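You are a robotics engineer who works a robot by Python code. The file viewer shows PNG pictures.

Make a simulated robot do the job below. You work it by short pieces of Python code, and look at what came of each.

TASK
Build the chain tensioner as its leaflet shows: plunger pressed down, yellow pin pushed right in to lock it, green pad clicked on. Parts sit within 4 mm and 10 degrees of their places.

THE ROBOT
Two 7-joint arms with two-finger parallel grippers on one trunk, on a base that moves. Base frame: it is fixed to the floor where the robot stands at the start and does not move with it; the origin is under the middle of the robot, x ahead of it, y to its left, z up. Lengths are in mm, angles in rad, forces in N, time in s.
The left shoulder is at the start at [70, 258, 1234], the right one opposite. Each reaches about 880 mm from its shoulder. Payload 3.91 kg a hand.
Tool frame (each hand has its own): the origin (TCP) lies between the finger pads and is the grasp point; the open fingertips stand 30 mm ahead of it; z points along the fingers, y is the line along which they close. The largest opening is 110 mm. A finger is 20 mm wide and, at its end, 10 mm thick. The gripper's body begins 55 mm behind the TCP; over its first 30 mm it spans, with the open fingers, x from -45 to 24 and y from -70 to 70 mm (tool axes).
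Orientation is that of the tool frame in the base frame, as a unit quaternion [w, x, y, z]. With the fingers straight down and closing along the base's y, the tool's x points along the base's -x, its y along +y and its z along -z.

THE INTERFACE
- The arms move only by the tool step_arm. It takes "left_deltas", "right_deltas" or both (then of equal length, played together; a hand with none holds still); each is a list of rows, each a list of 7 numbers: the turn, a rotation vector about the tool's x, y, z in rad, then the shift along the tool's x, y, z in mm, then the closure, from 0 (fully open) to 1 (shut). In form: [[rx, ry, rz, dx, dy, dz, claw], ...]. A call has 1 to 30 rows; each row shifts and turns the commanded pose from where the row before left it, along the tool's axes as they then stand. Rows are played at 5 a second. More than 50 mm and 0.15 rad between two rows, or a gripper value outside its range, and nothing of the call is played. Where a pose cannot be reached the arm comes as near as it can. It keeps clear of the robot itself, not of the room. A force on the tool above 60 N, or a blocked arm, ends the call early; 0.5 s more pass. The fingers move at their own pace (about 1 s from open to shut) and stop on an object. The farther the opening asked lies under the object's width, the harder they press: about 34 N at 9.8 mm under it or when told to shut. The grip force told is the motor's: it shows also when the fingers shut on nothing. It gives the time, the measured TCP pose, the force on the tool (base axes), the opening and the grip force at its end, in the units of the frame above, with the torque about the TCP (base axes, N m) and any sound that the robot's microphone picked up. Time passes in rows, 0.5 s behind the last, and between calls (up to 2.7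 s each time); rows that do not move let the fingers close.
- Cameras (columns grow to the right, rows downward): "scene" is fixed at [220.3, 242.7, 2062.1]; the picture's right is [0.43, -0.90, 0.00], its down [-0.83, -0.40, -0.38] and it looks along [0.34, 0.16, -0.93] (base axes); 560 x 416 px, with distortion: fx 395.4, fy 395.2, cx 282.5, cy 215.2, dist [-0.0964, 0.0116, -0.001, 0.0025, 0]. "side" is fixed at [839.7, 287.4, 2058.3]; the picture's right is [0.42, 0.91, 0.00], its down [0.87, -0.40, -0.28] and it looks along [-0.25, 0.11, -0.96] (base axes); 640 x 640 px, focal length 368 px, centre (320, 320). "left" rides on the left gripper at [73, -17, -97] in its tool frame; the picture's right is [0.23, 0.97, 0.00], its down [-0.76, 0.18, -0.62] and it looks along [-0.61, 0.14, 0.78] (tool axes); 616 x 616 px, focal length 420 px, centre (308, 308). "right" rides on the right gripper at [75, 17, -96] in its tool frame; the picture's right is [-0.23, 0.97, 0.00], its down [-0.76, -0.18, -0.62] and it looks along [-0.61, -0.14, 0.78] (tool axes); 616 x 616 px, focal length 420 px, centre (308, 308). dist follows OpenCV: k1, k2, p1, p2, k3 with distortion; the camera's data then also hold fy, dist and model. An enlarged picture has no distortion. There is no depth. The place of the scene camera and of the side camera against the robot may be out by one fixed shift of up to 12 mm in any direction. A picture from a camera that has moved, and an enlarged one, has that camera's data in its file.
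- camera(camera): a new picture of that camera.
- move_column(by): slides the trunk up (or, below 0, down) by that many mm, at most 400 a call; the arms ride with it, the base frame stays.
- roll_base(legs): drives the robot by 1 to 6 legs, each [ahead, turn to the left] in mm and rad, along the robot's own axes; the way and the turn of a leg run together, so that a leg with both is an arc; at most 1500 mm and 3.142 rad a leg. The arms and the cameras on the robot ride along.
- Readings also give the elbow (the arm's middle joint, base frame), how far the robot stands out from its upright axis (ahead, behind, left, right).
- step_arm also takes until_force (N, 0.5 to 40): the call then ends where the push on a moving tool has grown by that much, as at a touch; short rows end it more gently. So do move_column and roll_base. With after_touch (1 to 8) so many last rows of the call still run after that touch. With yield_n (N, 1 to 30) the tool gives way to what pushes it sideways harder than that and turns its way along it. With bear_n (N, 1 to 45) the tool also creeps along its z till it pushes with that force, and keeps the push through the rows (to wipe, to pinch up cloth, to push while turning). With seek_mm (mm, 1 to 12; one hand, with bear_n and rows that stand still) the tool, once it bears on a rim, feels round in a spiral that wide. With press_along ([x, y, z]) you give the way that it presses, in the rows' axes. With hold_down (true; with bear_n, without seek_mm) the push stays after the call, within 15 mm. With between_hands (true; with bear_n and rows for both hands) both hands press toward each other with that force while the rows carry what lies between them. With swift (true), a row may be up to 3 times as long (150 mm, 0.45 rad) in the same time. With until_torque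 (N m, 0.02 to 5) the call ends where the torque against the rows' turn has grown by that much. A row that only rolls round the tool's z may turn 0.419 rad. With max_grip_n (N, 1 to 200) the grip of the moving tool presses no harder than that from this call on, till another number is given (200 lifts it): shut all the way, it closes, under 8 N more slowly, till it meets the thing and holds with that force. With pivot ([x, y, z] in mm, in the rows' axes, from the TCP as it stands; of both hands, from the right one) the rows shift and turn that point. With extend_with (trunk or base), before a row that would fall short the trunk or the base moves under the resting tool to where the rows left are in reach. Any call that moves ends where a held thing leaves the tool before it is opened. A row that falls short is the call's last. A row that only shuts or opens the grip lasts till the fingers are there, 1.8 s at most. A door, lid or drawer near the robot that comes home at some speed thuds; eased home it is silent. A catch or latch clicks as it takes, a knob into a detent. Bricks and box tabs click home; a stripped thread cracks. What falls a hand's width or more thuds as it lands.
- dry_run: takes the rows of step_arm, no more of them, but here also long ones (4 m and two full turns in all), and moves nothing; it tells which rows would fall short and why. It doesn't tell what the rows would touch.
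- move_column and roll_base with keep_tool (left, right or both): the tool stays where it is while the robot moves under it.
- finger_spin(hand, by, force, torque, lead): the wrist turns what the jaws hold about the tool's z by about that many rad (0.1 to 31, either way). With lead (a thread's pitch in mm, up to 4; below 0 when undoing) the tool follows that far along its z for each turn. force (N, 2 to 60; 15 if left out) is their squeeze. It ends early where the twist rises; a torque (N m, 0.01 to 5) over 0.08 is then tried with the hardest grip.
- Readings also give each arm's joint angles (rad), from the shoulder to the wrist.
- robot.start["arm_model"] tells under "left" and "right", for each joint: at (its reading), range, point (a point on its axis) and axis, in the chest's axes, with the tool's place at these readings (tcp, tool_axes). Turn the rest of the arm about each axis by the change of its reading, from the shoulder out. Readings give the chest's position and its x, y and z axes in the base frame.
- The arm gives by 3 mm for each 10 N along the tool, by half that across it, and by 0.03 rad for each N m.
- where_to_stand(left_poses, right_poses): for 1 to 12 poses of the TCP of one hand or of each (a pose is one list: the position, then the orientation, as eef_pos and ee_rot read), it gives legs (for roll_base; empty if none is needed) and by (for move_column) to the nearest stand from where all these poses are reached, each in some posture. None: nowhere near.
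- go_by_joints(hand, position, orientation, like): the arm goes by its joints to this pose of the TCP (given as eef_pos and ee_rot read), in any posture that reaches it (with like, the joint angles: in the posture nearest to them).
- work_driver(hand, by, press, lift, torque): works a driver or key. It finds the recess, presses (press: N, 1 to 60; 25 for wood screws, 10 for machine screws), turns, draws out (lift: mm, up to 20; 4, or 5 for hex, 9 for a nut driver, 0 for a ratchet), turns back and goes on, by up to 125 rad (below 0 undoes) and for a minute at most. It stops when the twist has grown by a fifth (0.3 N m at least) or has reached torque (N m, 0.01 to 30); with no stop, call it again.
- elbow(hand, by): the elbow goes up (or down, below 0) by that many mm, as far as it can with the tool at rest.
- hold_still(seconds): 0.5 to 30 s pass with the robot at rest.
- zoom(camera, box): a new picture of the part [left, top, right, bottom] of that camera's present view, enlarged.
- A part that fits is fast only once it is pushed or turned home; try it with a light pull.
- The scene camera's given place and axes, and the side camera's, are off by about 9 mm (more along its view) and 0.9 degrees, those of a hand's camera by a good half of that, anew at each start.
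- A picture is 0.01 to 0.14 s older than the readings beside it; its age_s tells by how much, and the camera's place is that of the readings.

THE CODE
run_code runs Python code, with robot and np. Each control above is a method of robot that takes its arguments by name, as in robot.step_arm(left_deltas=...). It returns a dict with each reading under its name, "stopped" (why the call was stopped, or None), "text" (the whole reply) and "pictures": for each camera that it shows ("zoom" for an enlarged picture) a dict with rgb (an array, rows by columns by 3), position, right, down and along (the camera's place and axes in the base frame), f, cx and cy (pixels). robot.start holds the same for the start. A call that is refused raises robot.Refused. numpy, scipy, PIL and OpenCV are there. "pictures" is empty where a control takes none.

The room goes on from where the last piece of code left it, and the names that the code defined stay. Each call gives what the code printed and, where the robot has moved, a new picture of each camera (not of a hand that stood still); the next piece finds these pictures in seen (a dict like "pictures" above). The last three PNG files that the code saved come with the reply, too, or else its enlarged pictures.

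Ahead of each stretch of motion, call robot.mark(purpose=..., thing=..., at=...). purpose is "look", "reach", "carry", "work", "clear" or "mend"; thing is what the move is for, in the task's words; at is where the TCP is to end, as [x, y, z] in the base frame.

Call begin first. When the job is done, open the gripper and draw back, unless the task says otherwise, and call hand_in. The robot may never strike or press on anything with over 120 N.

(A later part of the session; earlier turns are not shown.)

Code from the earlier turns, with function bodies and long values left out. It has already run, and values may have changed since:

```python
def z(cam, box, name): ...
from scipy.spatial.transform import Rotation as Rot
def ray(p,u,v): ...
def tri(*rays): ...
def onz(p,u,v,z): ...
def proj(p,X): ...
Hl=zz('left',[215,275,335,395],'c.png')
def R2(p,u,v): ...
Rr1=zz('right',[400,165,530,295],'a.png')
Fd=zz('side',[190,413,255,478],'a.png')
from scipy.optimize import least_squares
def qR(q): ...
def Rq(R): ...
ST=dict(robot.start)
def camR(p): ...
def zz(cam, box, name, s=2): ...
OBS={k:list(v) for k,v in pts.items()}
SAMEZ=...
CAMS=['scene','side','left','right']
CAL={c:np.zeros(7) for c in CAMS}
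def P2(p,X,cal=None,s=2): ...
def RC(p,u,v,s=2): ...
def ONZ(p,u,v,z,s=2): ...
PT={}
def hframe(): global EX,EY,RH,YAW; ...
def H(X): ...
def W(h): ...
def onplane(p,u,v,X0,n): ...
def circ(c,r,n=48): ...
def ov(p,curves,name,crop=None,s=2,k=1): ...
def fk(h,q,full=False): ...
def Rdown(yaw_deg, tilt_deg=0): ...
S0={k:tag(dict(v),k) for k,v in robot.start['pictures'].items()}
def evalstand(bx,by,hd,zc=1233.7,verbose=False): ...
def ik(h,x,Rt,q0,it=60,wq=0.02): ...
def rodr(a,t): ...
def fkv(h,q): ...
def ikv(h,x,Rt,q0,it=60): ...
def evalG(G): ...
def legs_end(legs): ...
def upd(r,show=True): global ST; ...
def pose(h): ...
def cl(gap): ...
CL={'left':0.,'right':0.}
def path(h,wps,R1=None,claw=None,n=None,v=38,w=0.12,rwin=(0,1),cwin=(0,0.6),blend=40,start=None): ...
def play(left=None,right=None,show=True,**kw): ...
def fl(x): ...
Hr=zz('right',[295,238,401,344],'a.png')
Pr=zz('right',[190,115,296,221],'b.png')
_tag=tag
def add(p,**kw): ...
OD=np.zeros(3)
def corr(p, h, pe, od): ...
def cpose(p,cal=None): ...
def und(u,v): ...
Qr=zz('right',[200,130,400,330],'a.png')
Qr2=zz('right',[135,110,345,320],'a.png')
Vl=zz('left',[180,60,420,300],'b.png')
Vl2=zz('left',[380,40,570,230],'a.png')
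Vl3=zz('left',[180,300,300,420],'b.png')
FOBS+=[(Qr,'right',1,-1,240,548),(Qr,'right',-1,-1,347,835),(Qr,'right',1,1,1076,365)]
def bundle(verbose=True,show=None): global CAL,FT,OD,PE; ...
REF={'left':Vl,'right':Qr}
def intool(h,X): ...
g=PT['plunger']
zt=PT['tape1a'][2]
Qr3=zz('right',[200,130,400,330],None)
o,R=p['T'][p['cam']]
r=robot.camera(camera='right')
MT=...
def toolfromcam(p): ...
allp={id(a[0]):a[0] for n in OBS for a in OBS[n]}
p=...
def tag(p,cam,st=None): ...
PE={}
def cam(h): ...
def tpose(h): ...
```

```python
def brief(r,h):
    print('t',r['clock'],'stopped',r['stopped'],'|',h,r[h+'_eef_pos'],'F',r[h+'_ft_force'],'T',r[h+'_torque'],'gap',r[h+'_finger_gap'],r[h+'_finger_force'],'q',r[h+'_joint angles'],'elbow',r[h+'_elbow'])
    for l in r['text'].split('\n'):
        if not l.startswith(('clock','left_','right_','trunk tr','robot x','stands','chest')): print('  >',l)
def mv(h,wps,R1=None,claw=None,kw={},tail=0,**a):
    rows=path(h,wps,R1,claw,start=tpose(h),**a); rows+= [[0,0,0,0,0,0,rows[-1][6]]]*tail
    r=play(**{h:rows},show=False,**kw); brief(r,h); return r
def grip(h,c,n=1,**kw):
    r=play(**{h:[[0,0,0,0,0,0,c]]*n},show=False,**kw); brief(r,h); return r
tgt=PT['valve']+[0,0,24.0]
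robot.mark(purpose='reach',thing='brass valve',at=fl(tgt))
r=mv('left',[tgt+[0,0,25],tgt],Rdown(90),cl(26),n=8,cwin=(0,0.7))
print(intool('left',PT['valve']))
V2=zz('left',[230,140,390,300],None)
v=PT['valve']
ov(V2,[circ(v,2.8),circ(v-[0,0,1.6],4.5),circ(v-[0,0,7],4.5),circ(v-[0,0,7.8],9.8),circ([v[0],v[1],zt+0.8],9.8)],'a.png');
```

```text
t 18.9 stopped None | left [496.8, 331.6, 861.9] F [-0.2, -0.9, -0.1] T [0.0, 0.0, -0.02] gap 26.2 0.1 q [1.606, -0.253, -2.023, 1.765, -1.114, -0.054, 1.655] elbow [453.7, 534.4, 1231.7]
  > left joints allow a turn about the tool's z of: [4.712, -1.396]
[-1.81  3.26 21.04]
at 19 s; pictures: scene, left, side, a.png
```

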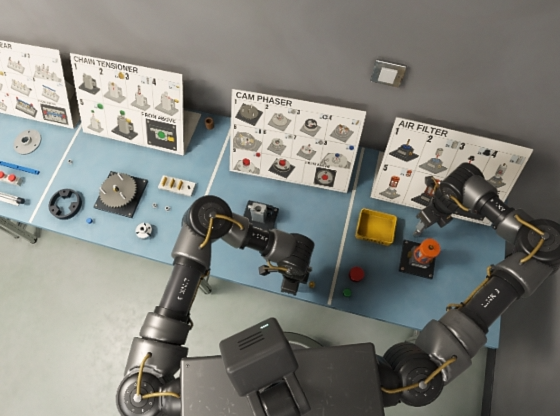

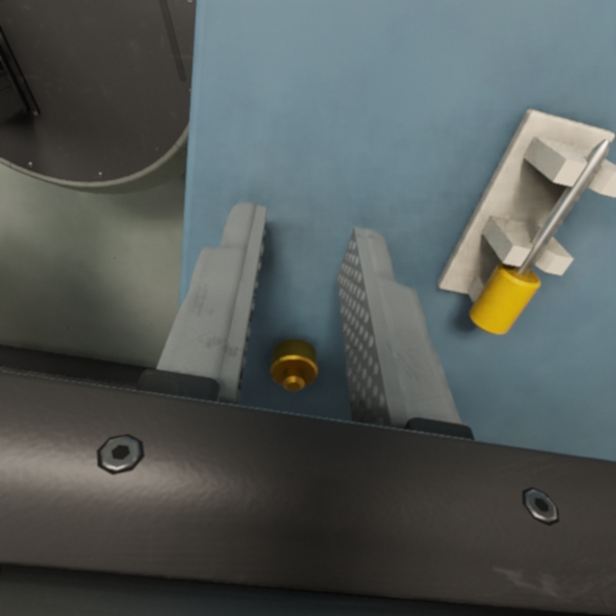

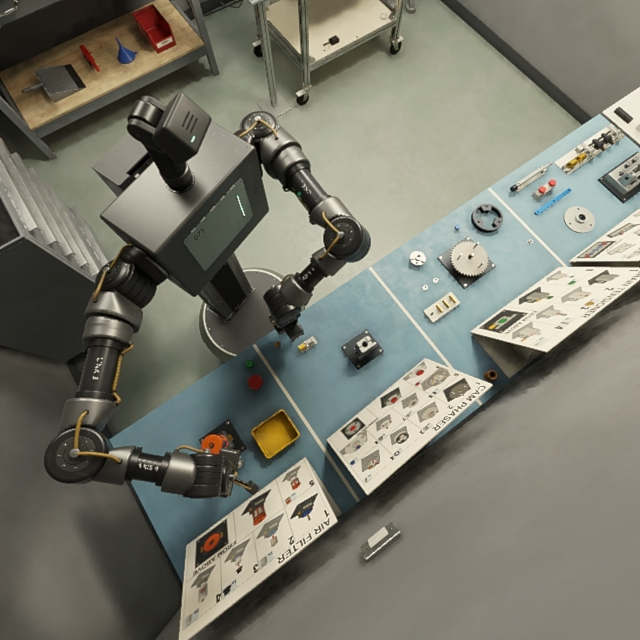

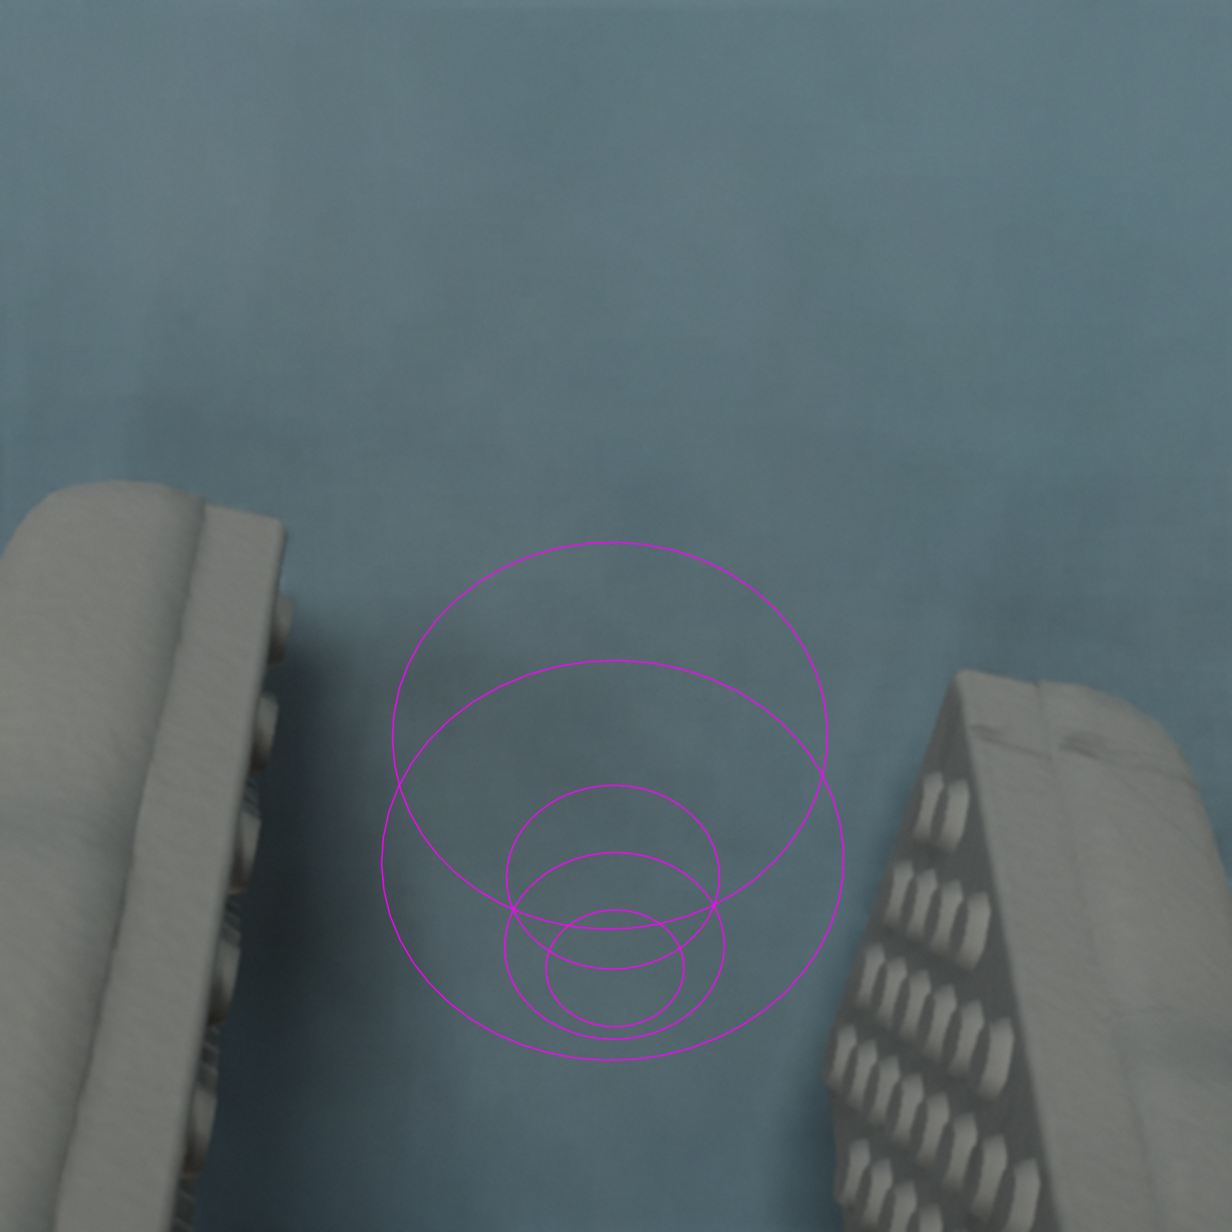

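```python
V3=zz('left',[416,100,616,300],'a.png')
V4=zz('left',[240,310,350,420],'b.png')
V5=zz('scene',[280,255,370,320],'c.png')
for n in ['pintip','post_f','post_b','post2_b']: print(n,P2(V3,PT[n]))
print(V3['T']['left'],r['text'])
```

```text
pintip [1197.51  259.39]
post_f [639.67 979.67]
post_b [ 901.69 1035.28]
post2_b [1259.71  540.22]
(array([496.62, 330.77, 860.3 ]), array([[-0.19,  0.98,  0.  ],
       [ 0.98,  0.19,  0.  ],
       [ 0.  ,  0.  , -1.  ]])) clock: 18.9
left_eef_pos: [496.8, 331.6, 861.9]
left_ee_rot: [0.001, 0.637, 0.771, 0.002]
left_ft_force: [-0.2, -0.9, -0.1]
left_torque: [0.0, 0.0, -0.02]
left_finger_gap: 26.2
left_finger_force: 0.1
left_joint angles: [1.606, -0.253, -2.023, 1.765, -1.114, -0.054, 1.655]
left_elbow: [453.7, 534.4, 1231.7]
right_eef_pos: [825.1, 25.8, 944.9]
right_ee_rot: [0.002, 0.884, 0.468, 0.0]
right_ft_force: [0.0, -0.5, 0.5]
right_torque: [-0.03, -0.06, -0.02]
right_finger_gap: 44.9
right_finger_force: 0.1
right_joint angles: [1.909, 1.014, -2.218, 1.658, -1.203, 0.14, -1.4]
right_elbow: [686.6, -148.5, 1290.3]
left joints allow a turn about the tool's z of: [4.712, -1.396]
trunk travel left (down, up): [-744.0, 196.0]
robot x, y, heading: [150.6, 196.5, 0.53]
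stands out: [590.0, 284.0, 329.0, 648.0]
chest position: [151.5, 197.8, 1234.5]
chest axes: [[0.8623, 0.5065, -0.0001], [-0.5065, 0.8623, 0.0002], [0.0002, -0.0001, 1.0]]
at 19 s; pictures: a.png, b.png, c.png
```

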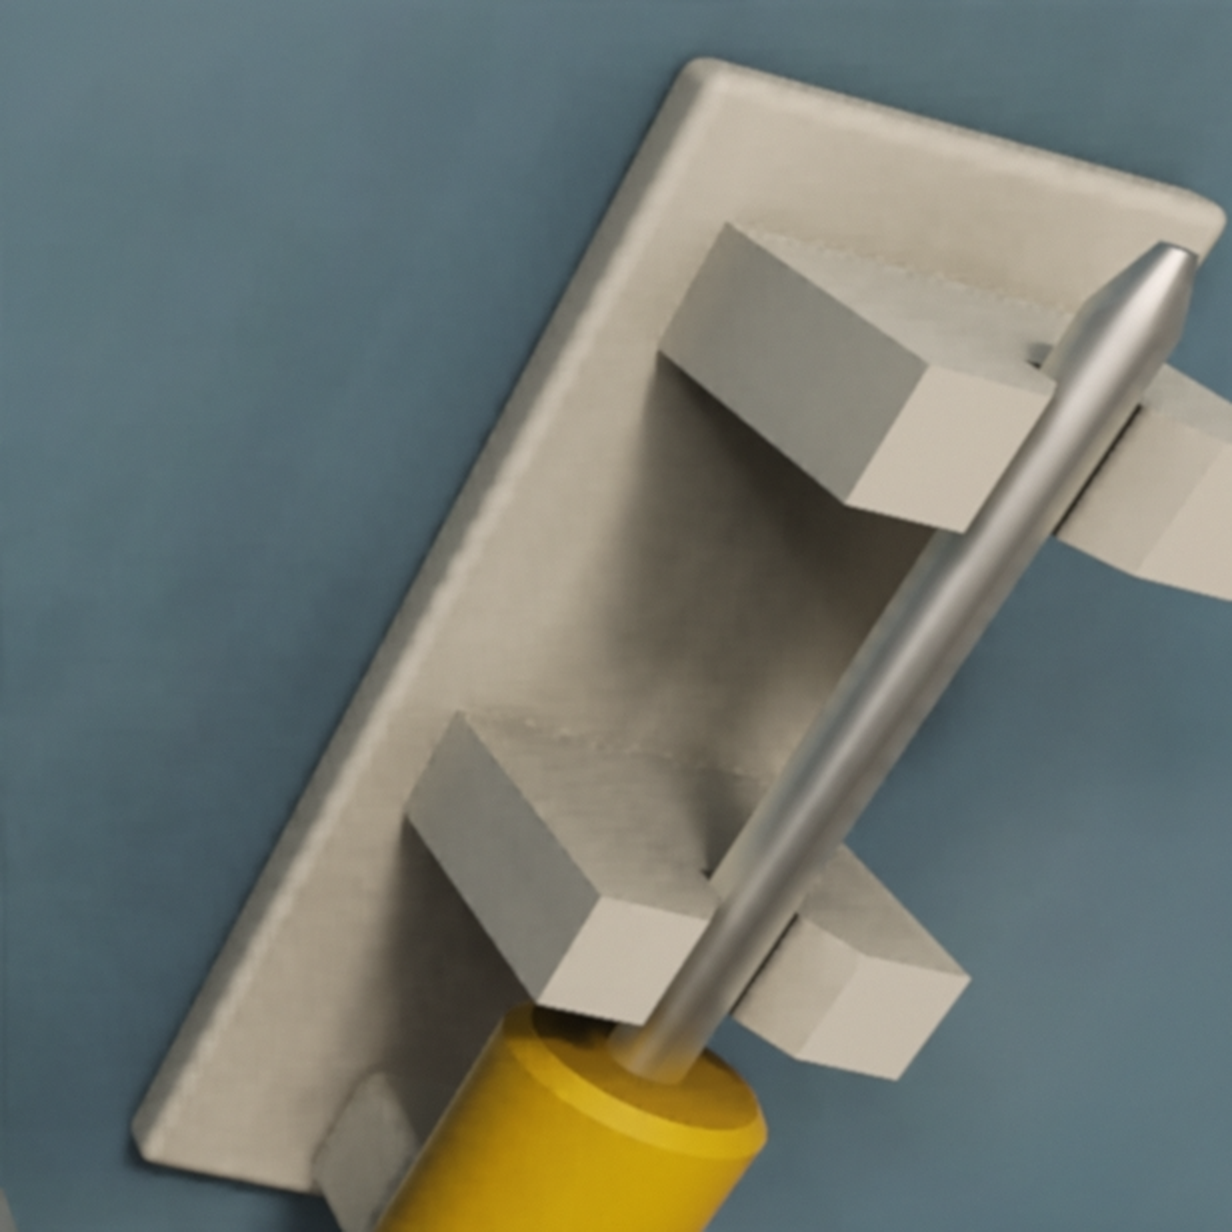

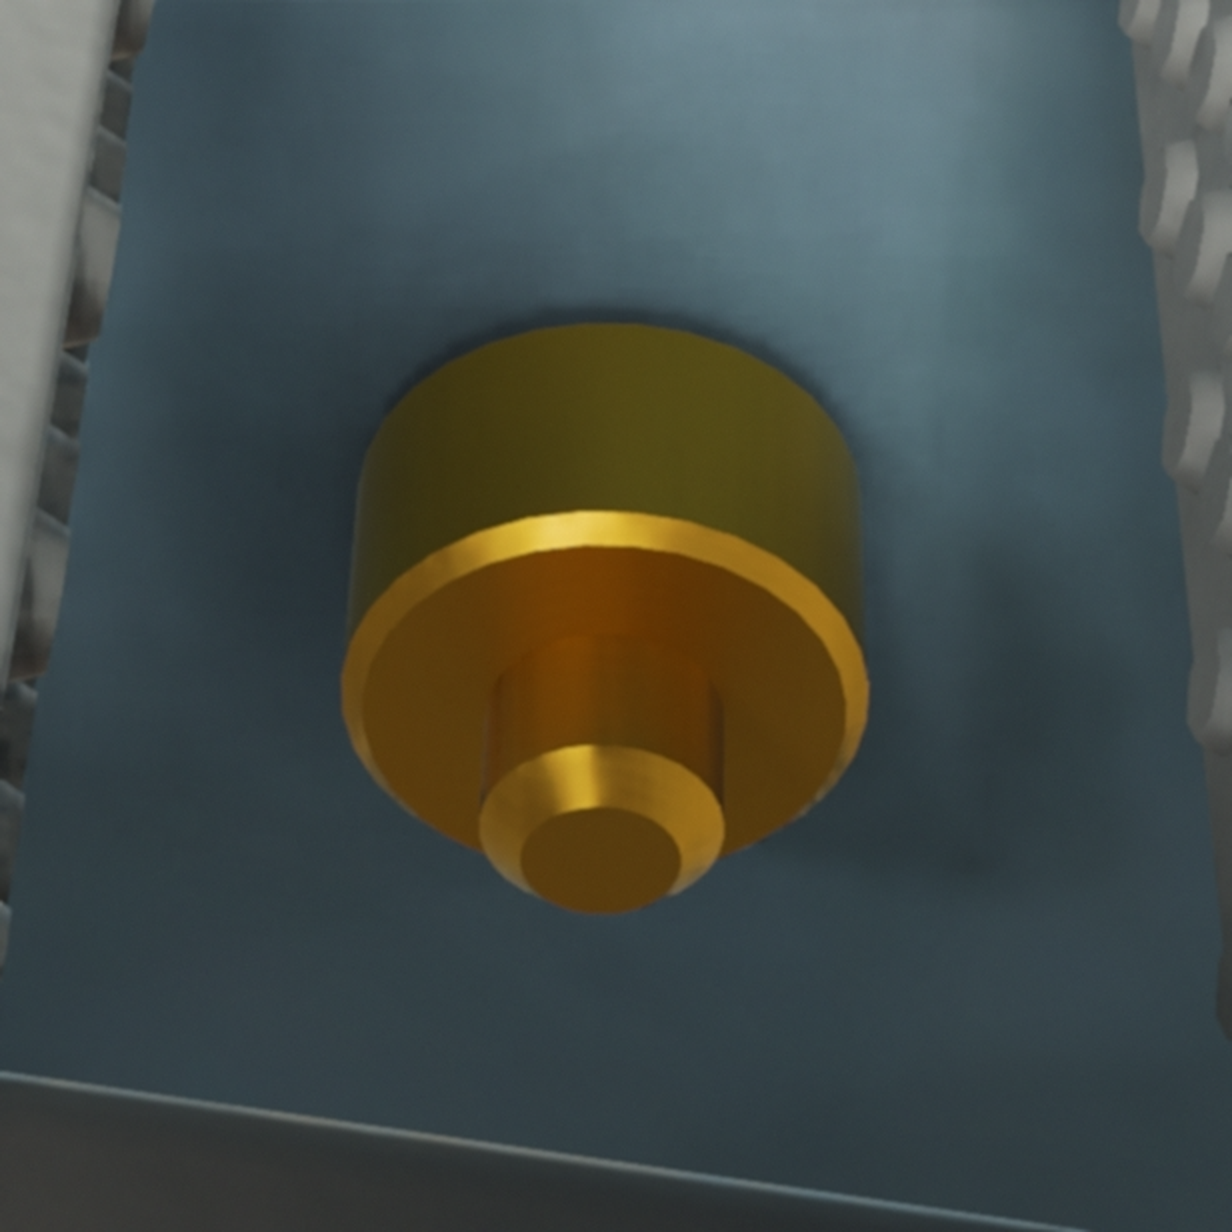

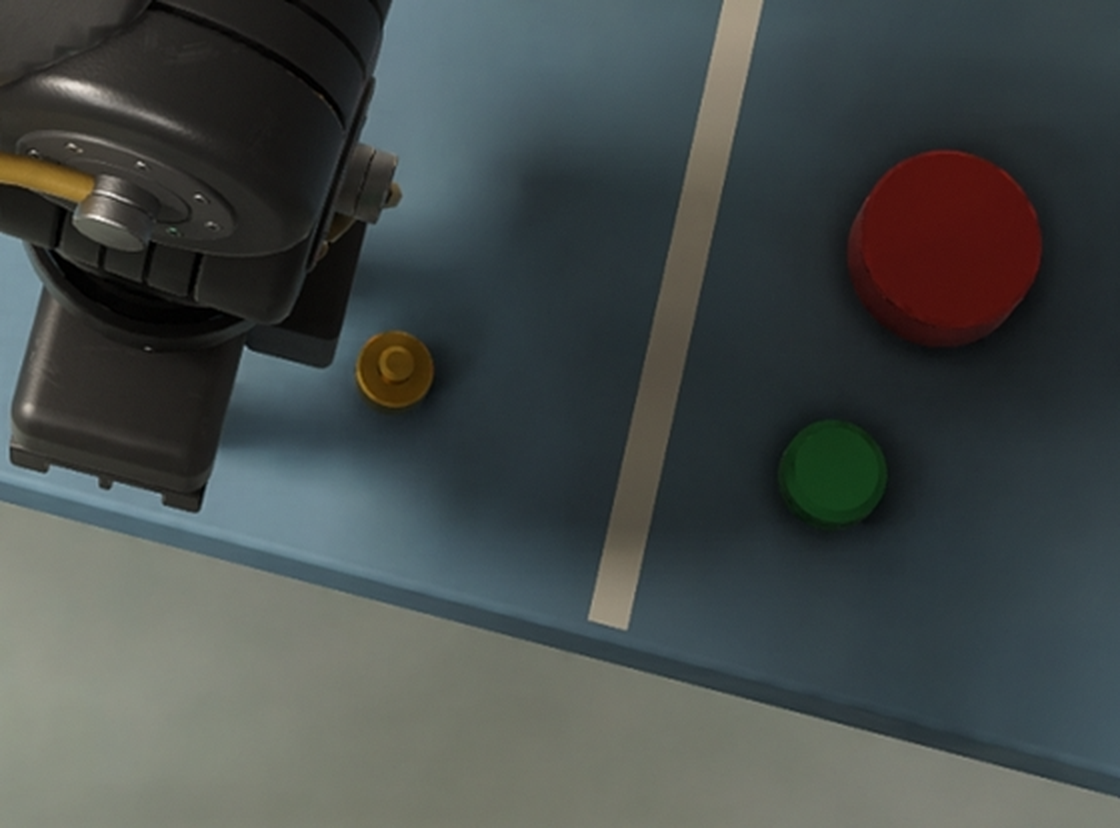

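```python
add(V3,pintip=(1178,250),post_f=(625,961),post_b=(884,1018),post2_f=(950,446),pb2o=(729,223),pb2i=(659,350),pb1o=(459,711),pb1i=(405,809))
add(Vl2,post2_f=(676,330),pb2o=(562,201),pb2i=(516,305),pb1o=(386,611),pb1i=(348,700))
add(Pr,post2_f=(874,960),pb2o=(918,855),pb2i=(860,850),pb1o=(665,829),pb1i=(606,823))
add(V4,valve2=(601,860)); add(V5,valve2=(396,361),pad=(836,469),red=(951,240),tape1a=(588,620),tape1b=(628,630))
FOBS+=[(V2,'left',1,-1,287,520),(V2,'left',1,1,958,668),(V2,'left',-1,1,826,1075)]
bundle(show=['bore','valve','valve2','tape1a']); REF['left']=V3
print(intool('left',PT['valve']),intool('left',PT['valve2']))
p0,R0=tpose('left');tgt=PT['valve2']+[0,0,30]
rows=path('left',[tgt],Rdown(90),cl(40),start=(p0,R0),n=6)
print(robot.dry_run(left_deltas=rows)['text'])
def fkw(h):
    x,R=fk(h,ST[h+'_joint angles']); C=np.array(ST['chest axes']).T; return np.array(ST['chest position'])+C@x
print(fkw('left'),p0)
C=np.array([[0.8623, 0.5065, 0.0], [-0.5065, 0.8623, 0.0003], [0.0002, -0.0002, 1.0]]).T
print(np.array([151.5, 197.6, 1234.1])+C@fk('left',[1.789, -0.246, -1.944, 1.848, -1.103, 0.094, 1.738])[0])
```

```text
lugR_fo scene [ 0.14 -0.4 ]
red scene [-0.27  0.47]
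red scene [ 0.1  -0.49]
post2_b scene [-0.09  0.44]
finger left left -1 1 [-0.12  0.39]
finger side left -1 1 [-0.06  0.32]
finger left left -1 1 [ 0.06 -0.87]
cost 75.2171777623503 218 FT [ 9.81  0.84 30.  ] OD [-0.11  0.01 -0.07] yaw 10.855652099639215
scene [0.03 0.07 0.06] [  8.22 -10.04   2.65]
side [ 0.73 -0.24 -0.17] [ 0.72 -2.57 18.62]
left [ 0.    0.33 -0.12] [1.39 0.32 9.86]
right [-0.31  0.41  0.24] [-2.87  7.27 -0.63]
left [ 389.57  498.89 1119.96] [ 1.09 -1.24  0.6   0.34  0.26  0.12]
left [496.62 330.77 860.3 ] [-0.11  0.07  3.94  0.07 -0.24  1.33]
left [500.83 326.53 932.71] [-1.74  0.62  0.03 -0.65 -0.63 -0.51]
right [ 315.23   37.27 1206.39] [ 2.65 -0.5  -0.46 -0.79 -0.21  0.52]
right [ 404.5   388.64 1206.89] [ 0.82  1.35 -0.87 -0.04  1.67 -0.68]
right [824.88  25.17 945.5 ] [-1.18 -0.87 -2.05  0.66 -0.82 -0.6 ]
bore [651.79 525.83 898.85] [0. 0. 0.]
valve [499.31 329.15 838.44] [-186.8  -164.45  -60.41]
valve2 [517.8  273.14 838.65] [-179.19 -222.93  -60.2 ]
tape1a [483.36 203.07 819.1 ] [-226.21 -285.27  -79.75]
[-1.94  2.22 23.19] [-60.44   9.71  22.8 ]
every row is in reach
[495.04 330.71 861.83] [496.69 330.53 861.63]
[498.5  326.21 932.94]
at 19 s; pictures: scene, side
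```

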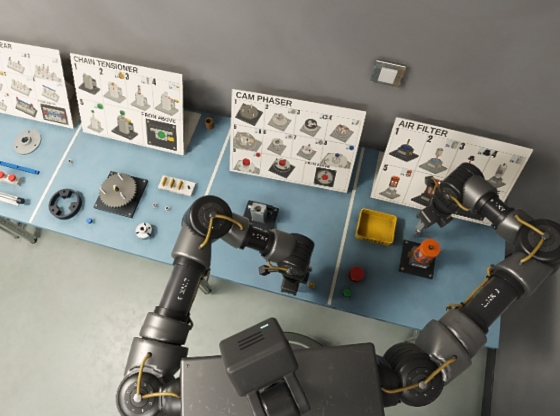

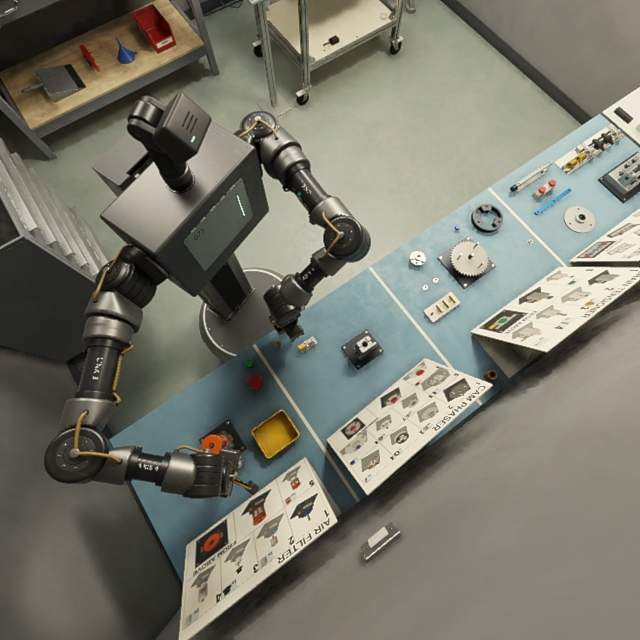

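```python
FOBS.pop(); OBS['red'].pop(); bundle(False)
def valve_model(v): return [circ(v,2.8),circ(v-[0,0,1.6],4.5),circ(v-[0,0,7],4.5),circ(v-[0,0,7.8],9.8),circ(v-[0,0,18.4],9.8)]
tgt=PT['valve2']+[0,0,31]
robot.mark(purpose='mend',thing='brass valve',at=fl(tgt))
p0,_=tpose('left')
r=mv('left',[tgt+EY*30,tgt],Rdown(90),cl(34),n=9)
print(intool('left',PT['valve2']))
V6=zz('left',[230,140,390,300],None)
ov(V6,valve_model(PT['valve2']),'a.png');print(P2(V6,PT['valve2']))
V7=zz('left',[440,0,616,176],'b.png')
V8=zz('left',[100,290,220,410],'c.png');print(P2(V8,PT['tape1a']),P2(V8,PT['tape1b']))
```

```text
t 21.0 stopped None | left [519.6, 271.6, 871.7] F [0.2, -0.6, -1.2] T [0.02, -0.04, -0.04] gap 32.3 0.1 q [1.606, -0.403, -1.981, 1.578, -1.148, 0.035, 1.632] elbow [460.2, 478.9, 1233.4]
  > left joints allow a turn about the tool's z of: [4.538, -1.396]
[ 2.8  -2.44 32.75]
[532.11 718.92]
[656.87 258.35] [652.4  435.23]
at 21 s; pictures: scene, left, side, a.png, b.png, c.png
```

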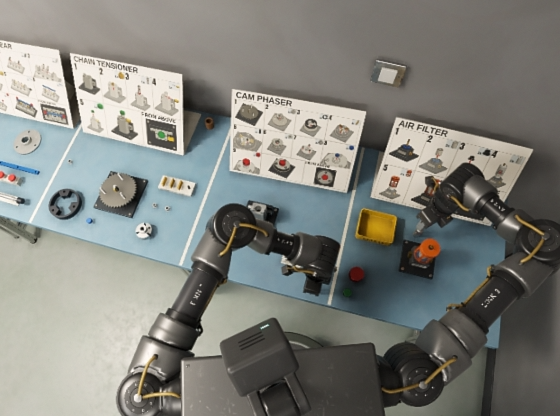

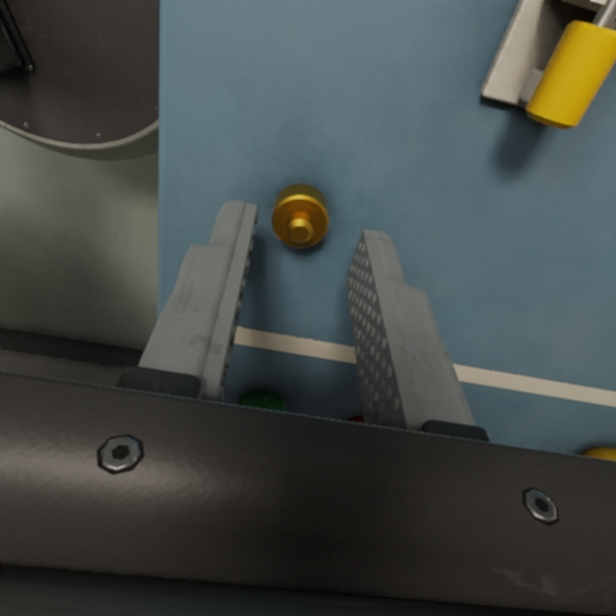

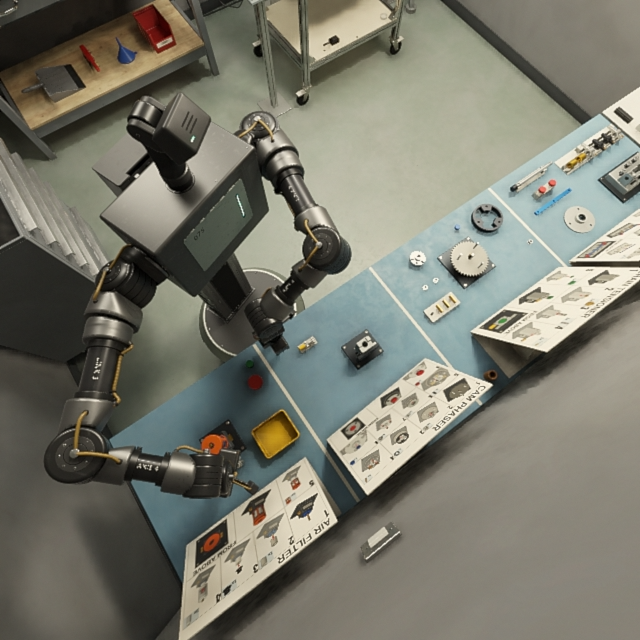

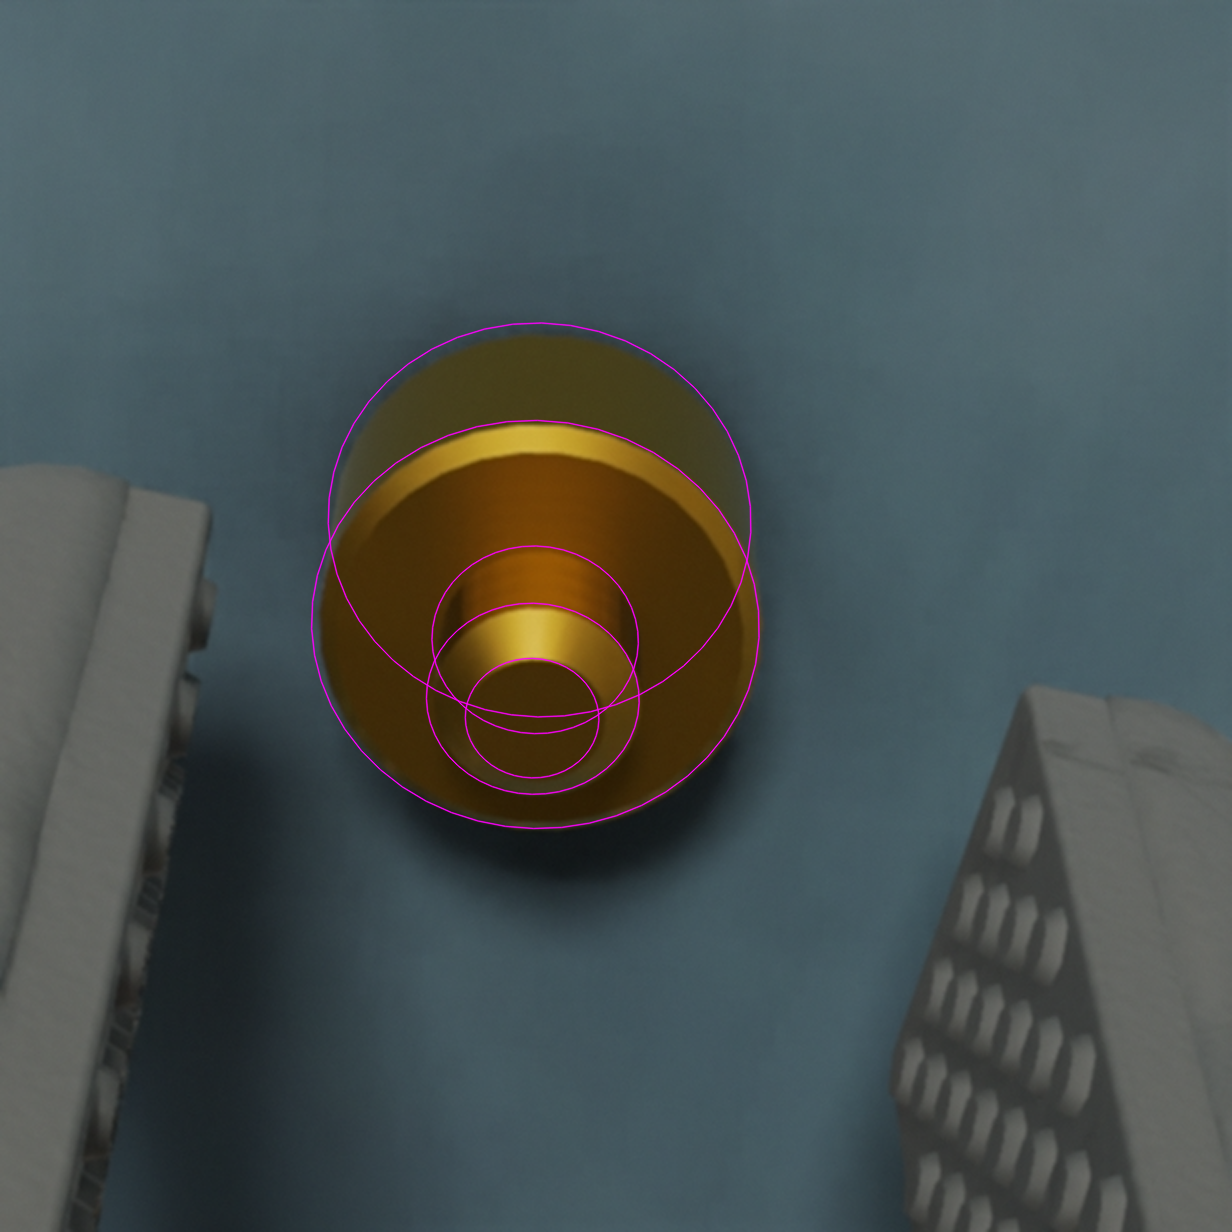

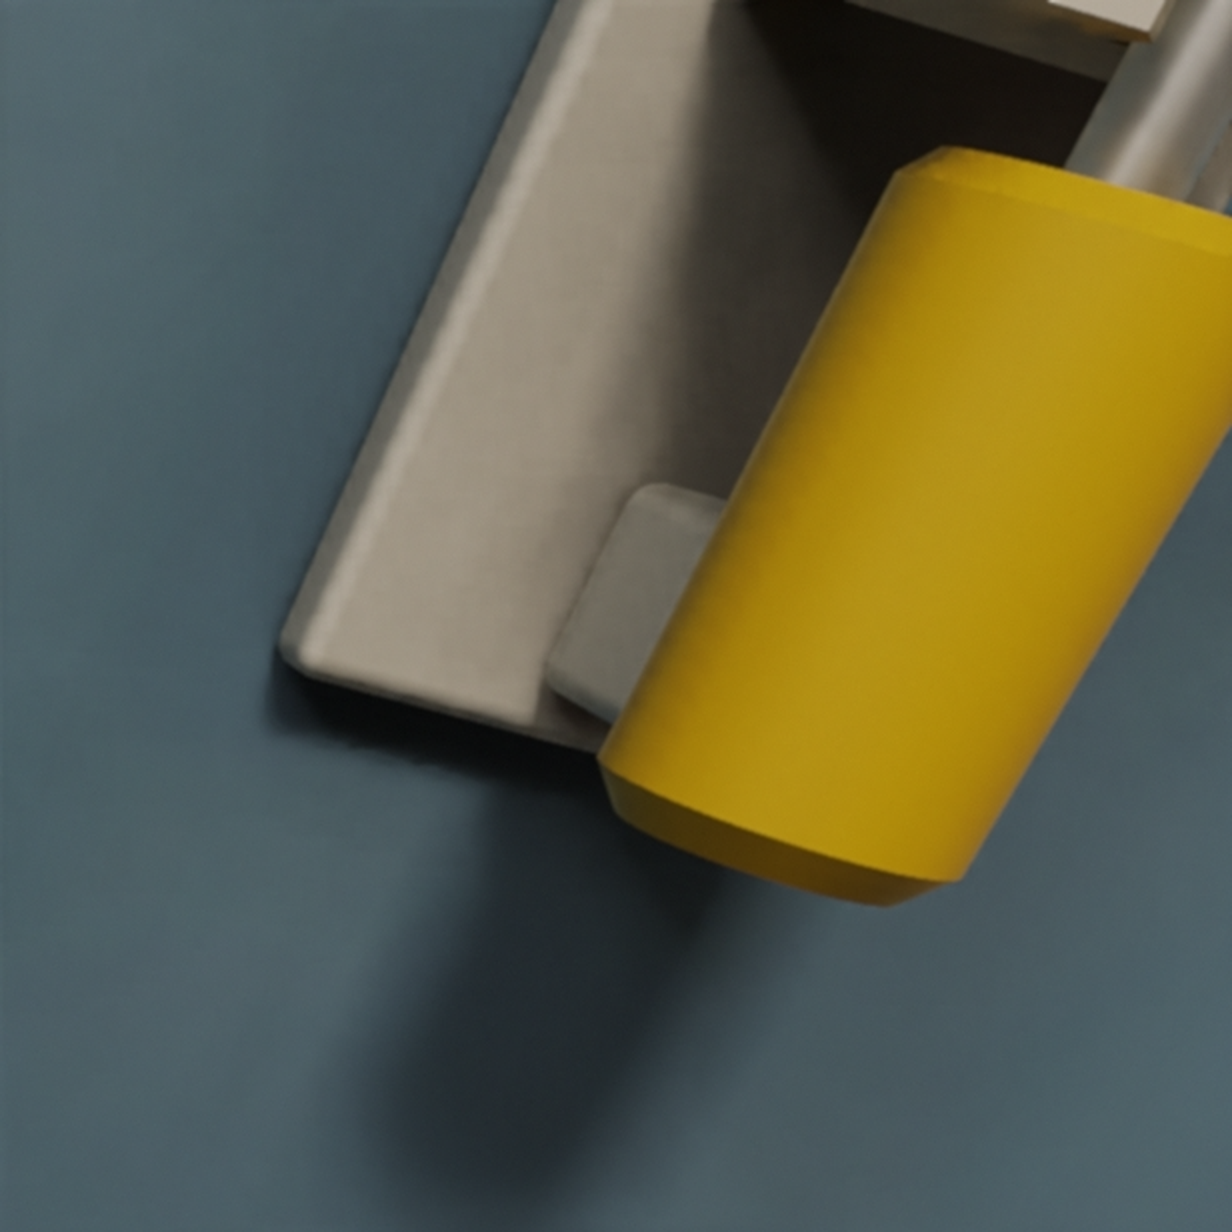

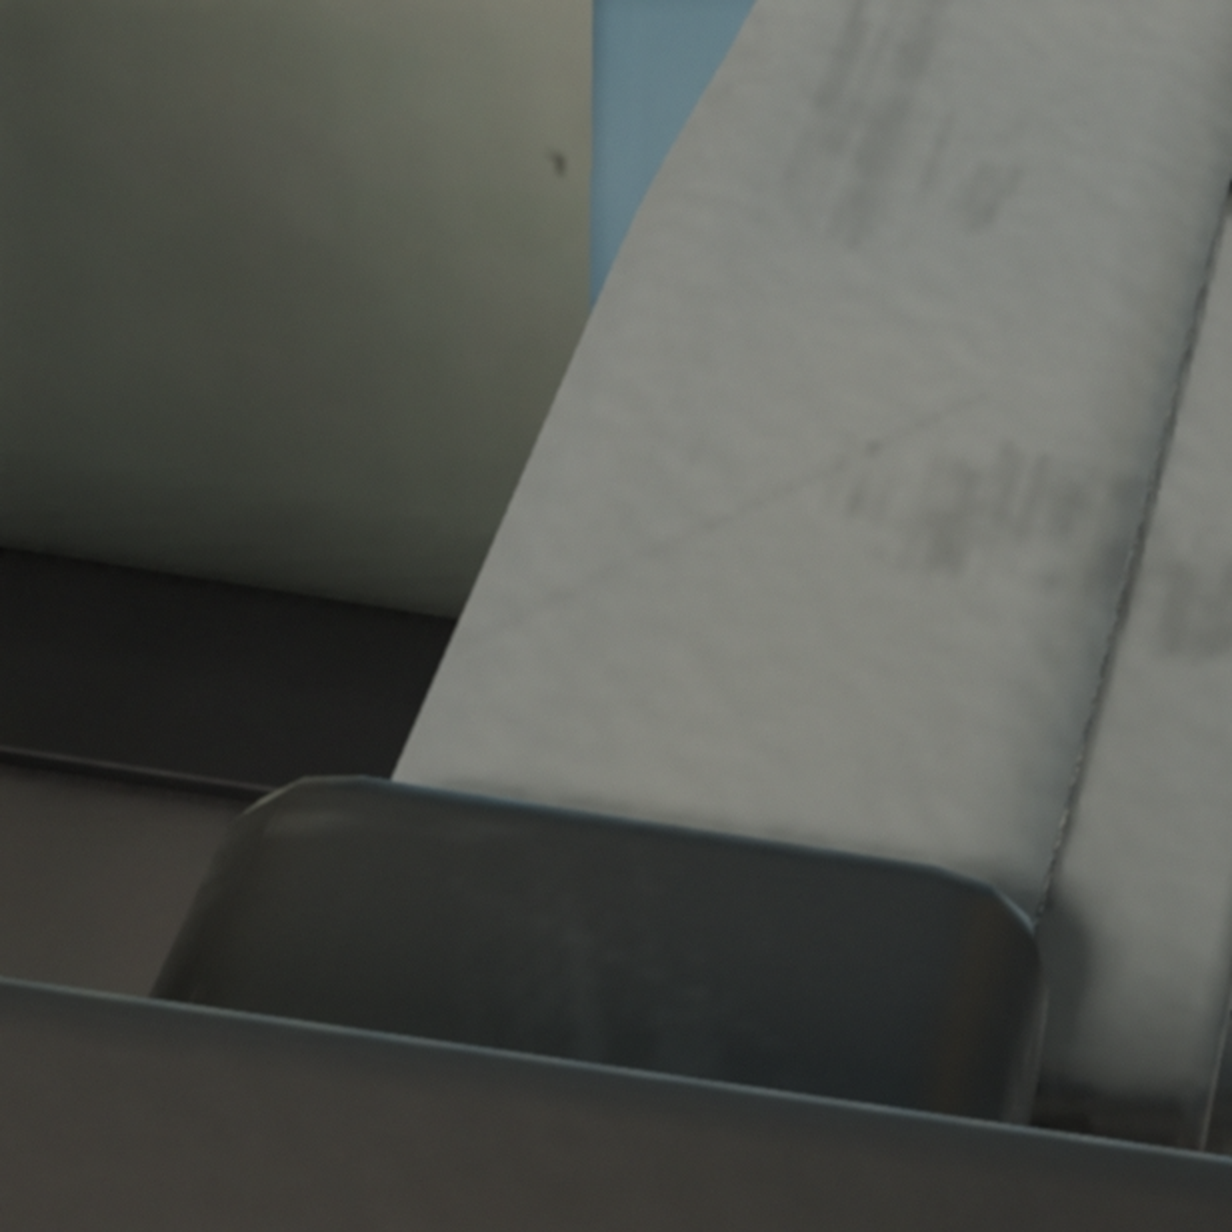

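```python
tgt=PT['valve2']+[0,0,24.5]
robot.mark(purpose='reach',thing='brass valve',at=fl(tgt))
r=mv('left',[tgt],None,None,n=5,tail=1)
e=intool('left',PT['valve2']);print(e)
if abs(e[0])<1.2 and abs(e[1])<1.5 and 23.4<e[2]<25.4:
    r=grip('left',1.0,max_grip_n=20)
    print(intool('left',PT['valve2']))
V9=zz('left',[250,170,370,290],None)
ov(V9,valve_model(PT['valve2']),'a.png');
```

```text
t 22.4 stopped None | left [517.3, 273.2, 863.4] F [0.2, -0.1, -0.6] T [0.0, -0.01, -0.02] gap 32.3 0.0 q [1.59, -0.398, -1.995, 1.581, -1.141, 0.019, 1.627] elbow [461.7, 480.5, 1228.3]
  > left joints allow a turn about the tool's z of: [4.538, -1.396]
[-0.5   0.26 25.8 ]
at 22 s; pictures: scene, left, side, a.png
```

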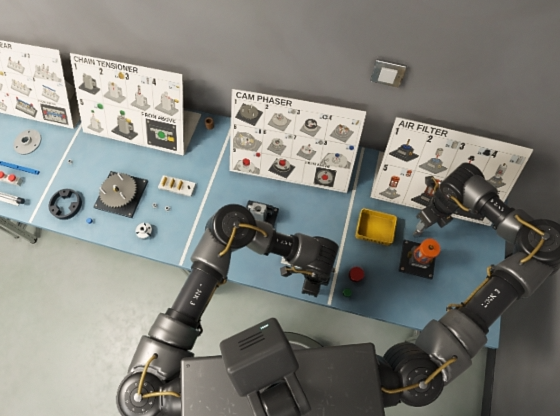

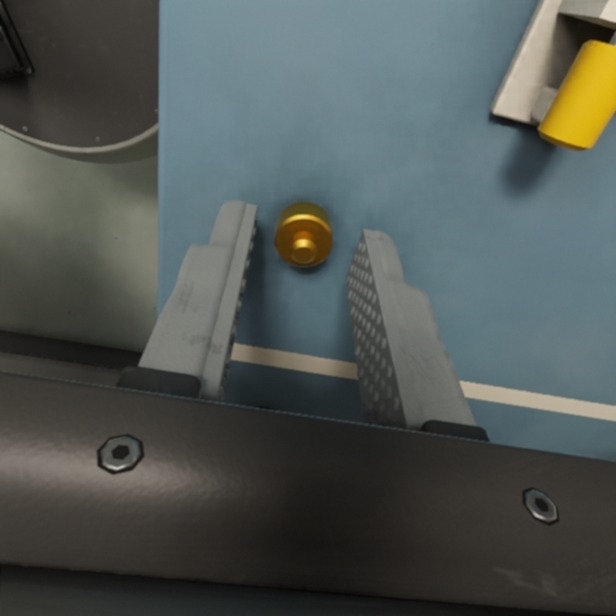

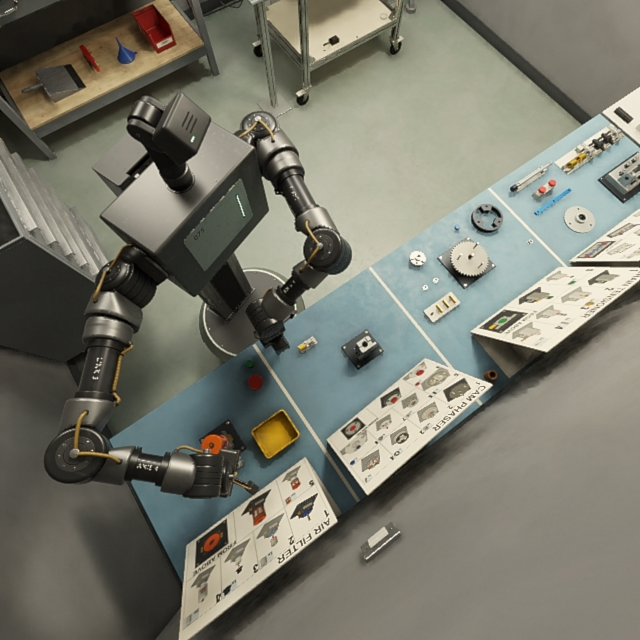

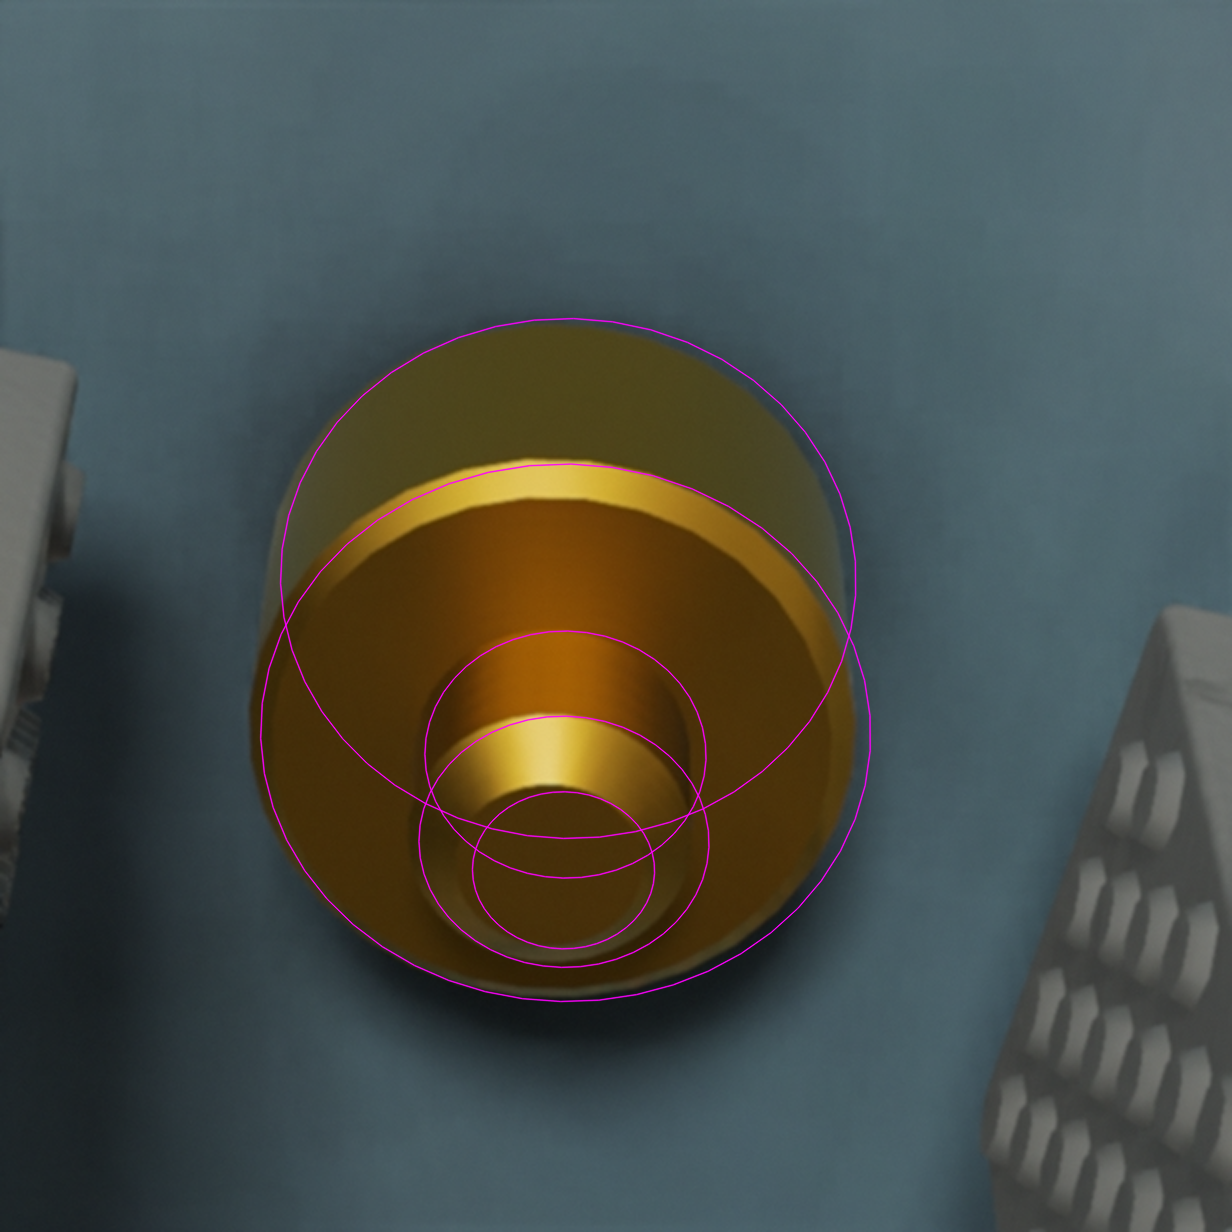

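```python
c=CL['left']
r=play(left=[[0,0,0,0,0,0.9,c],[0,0,0,0,0,0.7,c],[0,0,0,0,0,0,1.0]],show=False,max_grip_n=20);brief(r,'left')
print(intool('left',PT['valve2']))
V9=zz('left',[250,170,370,290],None)
ov(V9,valve_model(PT['valve2']),'a.png');
```

```text
t 24.5 stopped None | left [517.2, 274.1, 862.0] F [-0.6, -0.5, 1.0] T [0.01, -0.01, -0.02] gap 7.3 27.1 q [1.585, -0.4, -1.997, 1.58, -1.141, 0.016, 1.627] elbow [457.3, 479.3, 1225.6]
  > left joints allow a turn about the tool's z of: [4.538, -1.396]
[-1.21  0.26 22.57]
at 24 s; pictures: scene, left, side, a.png
```

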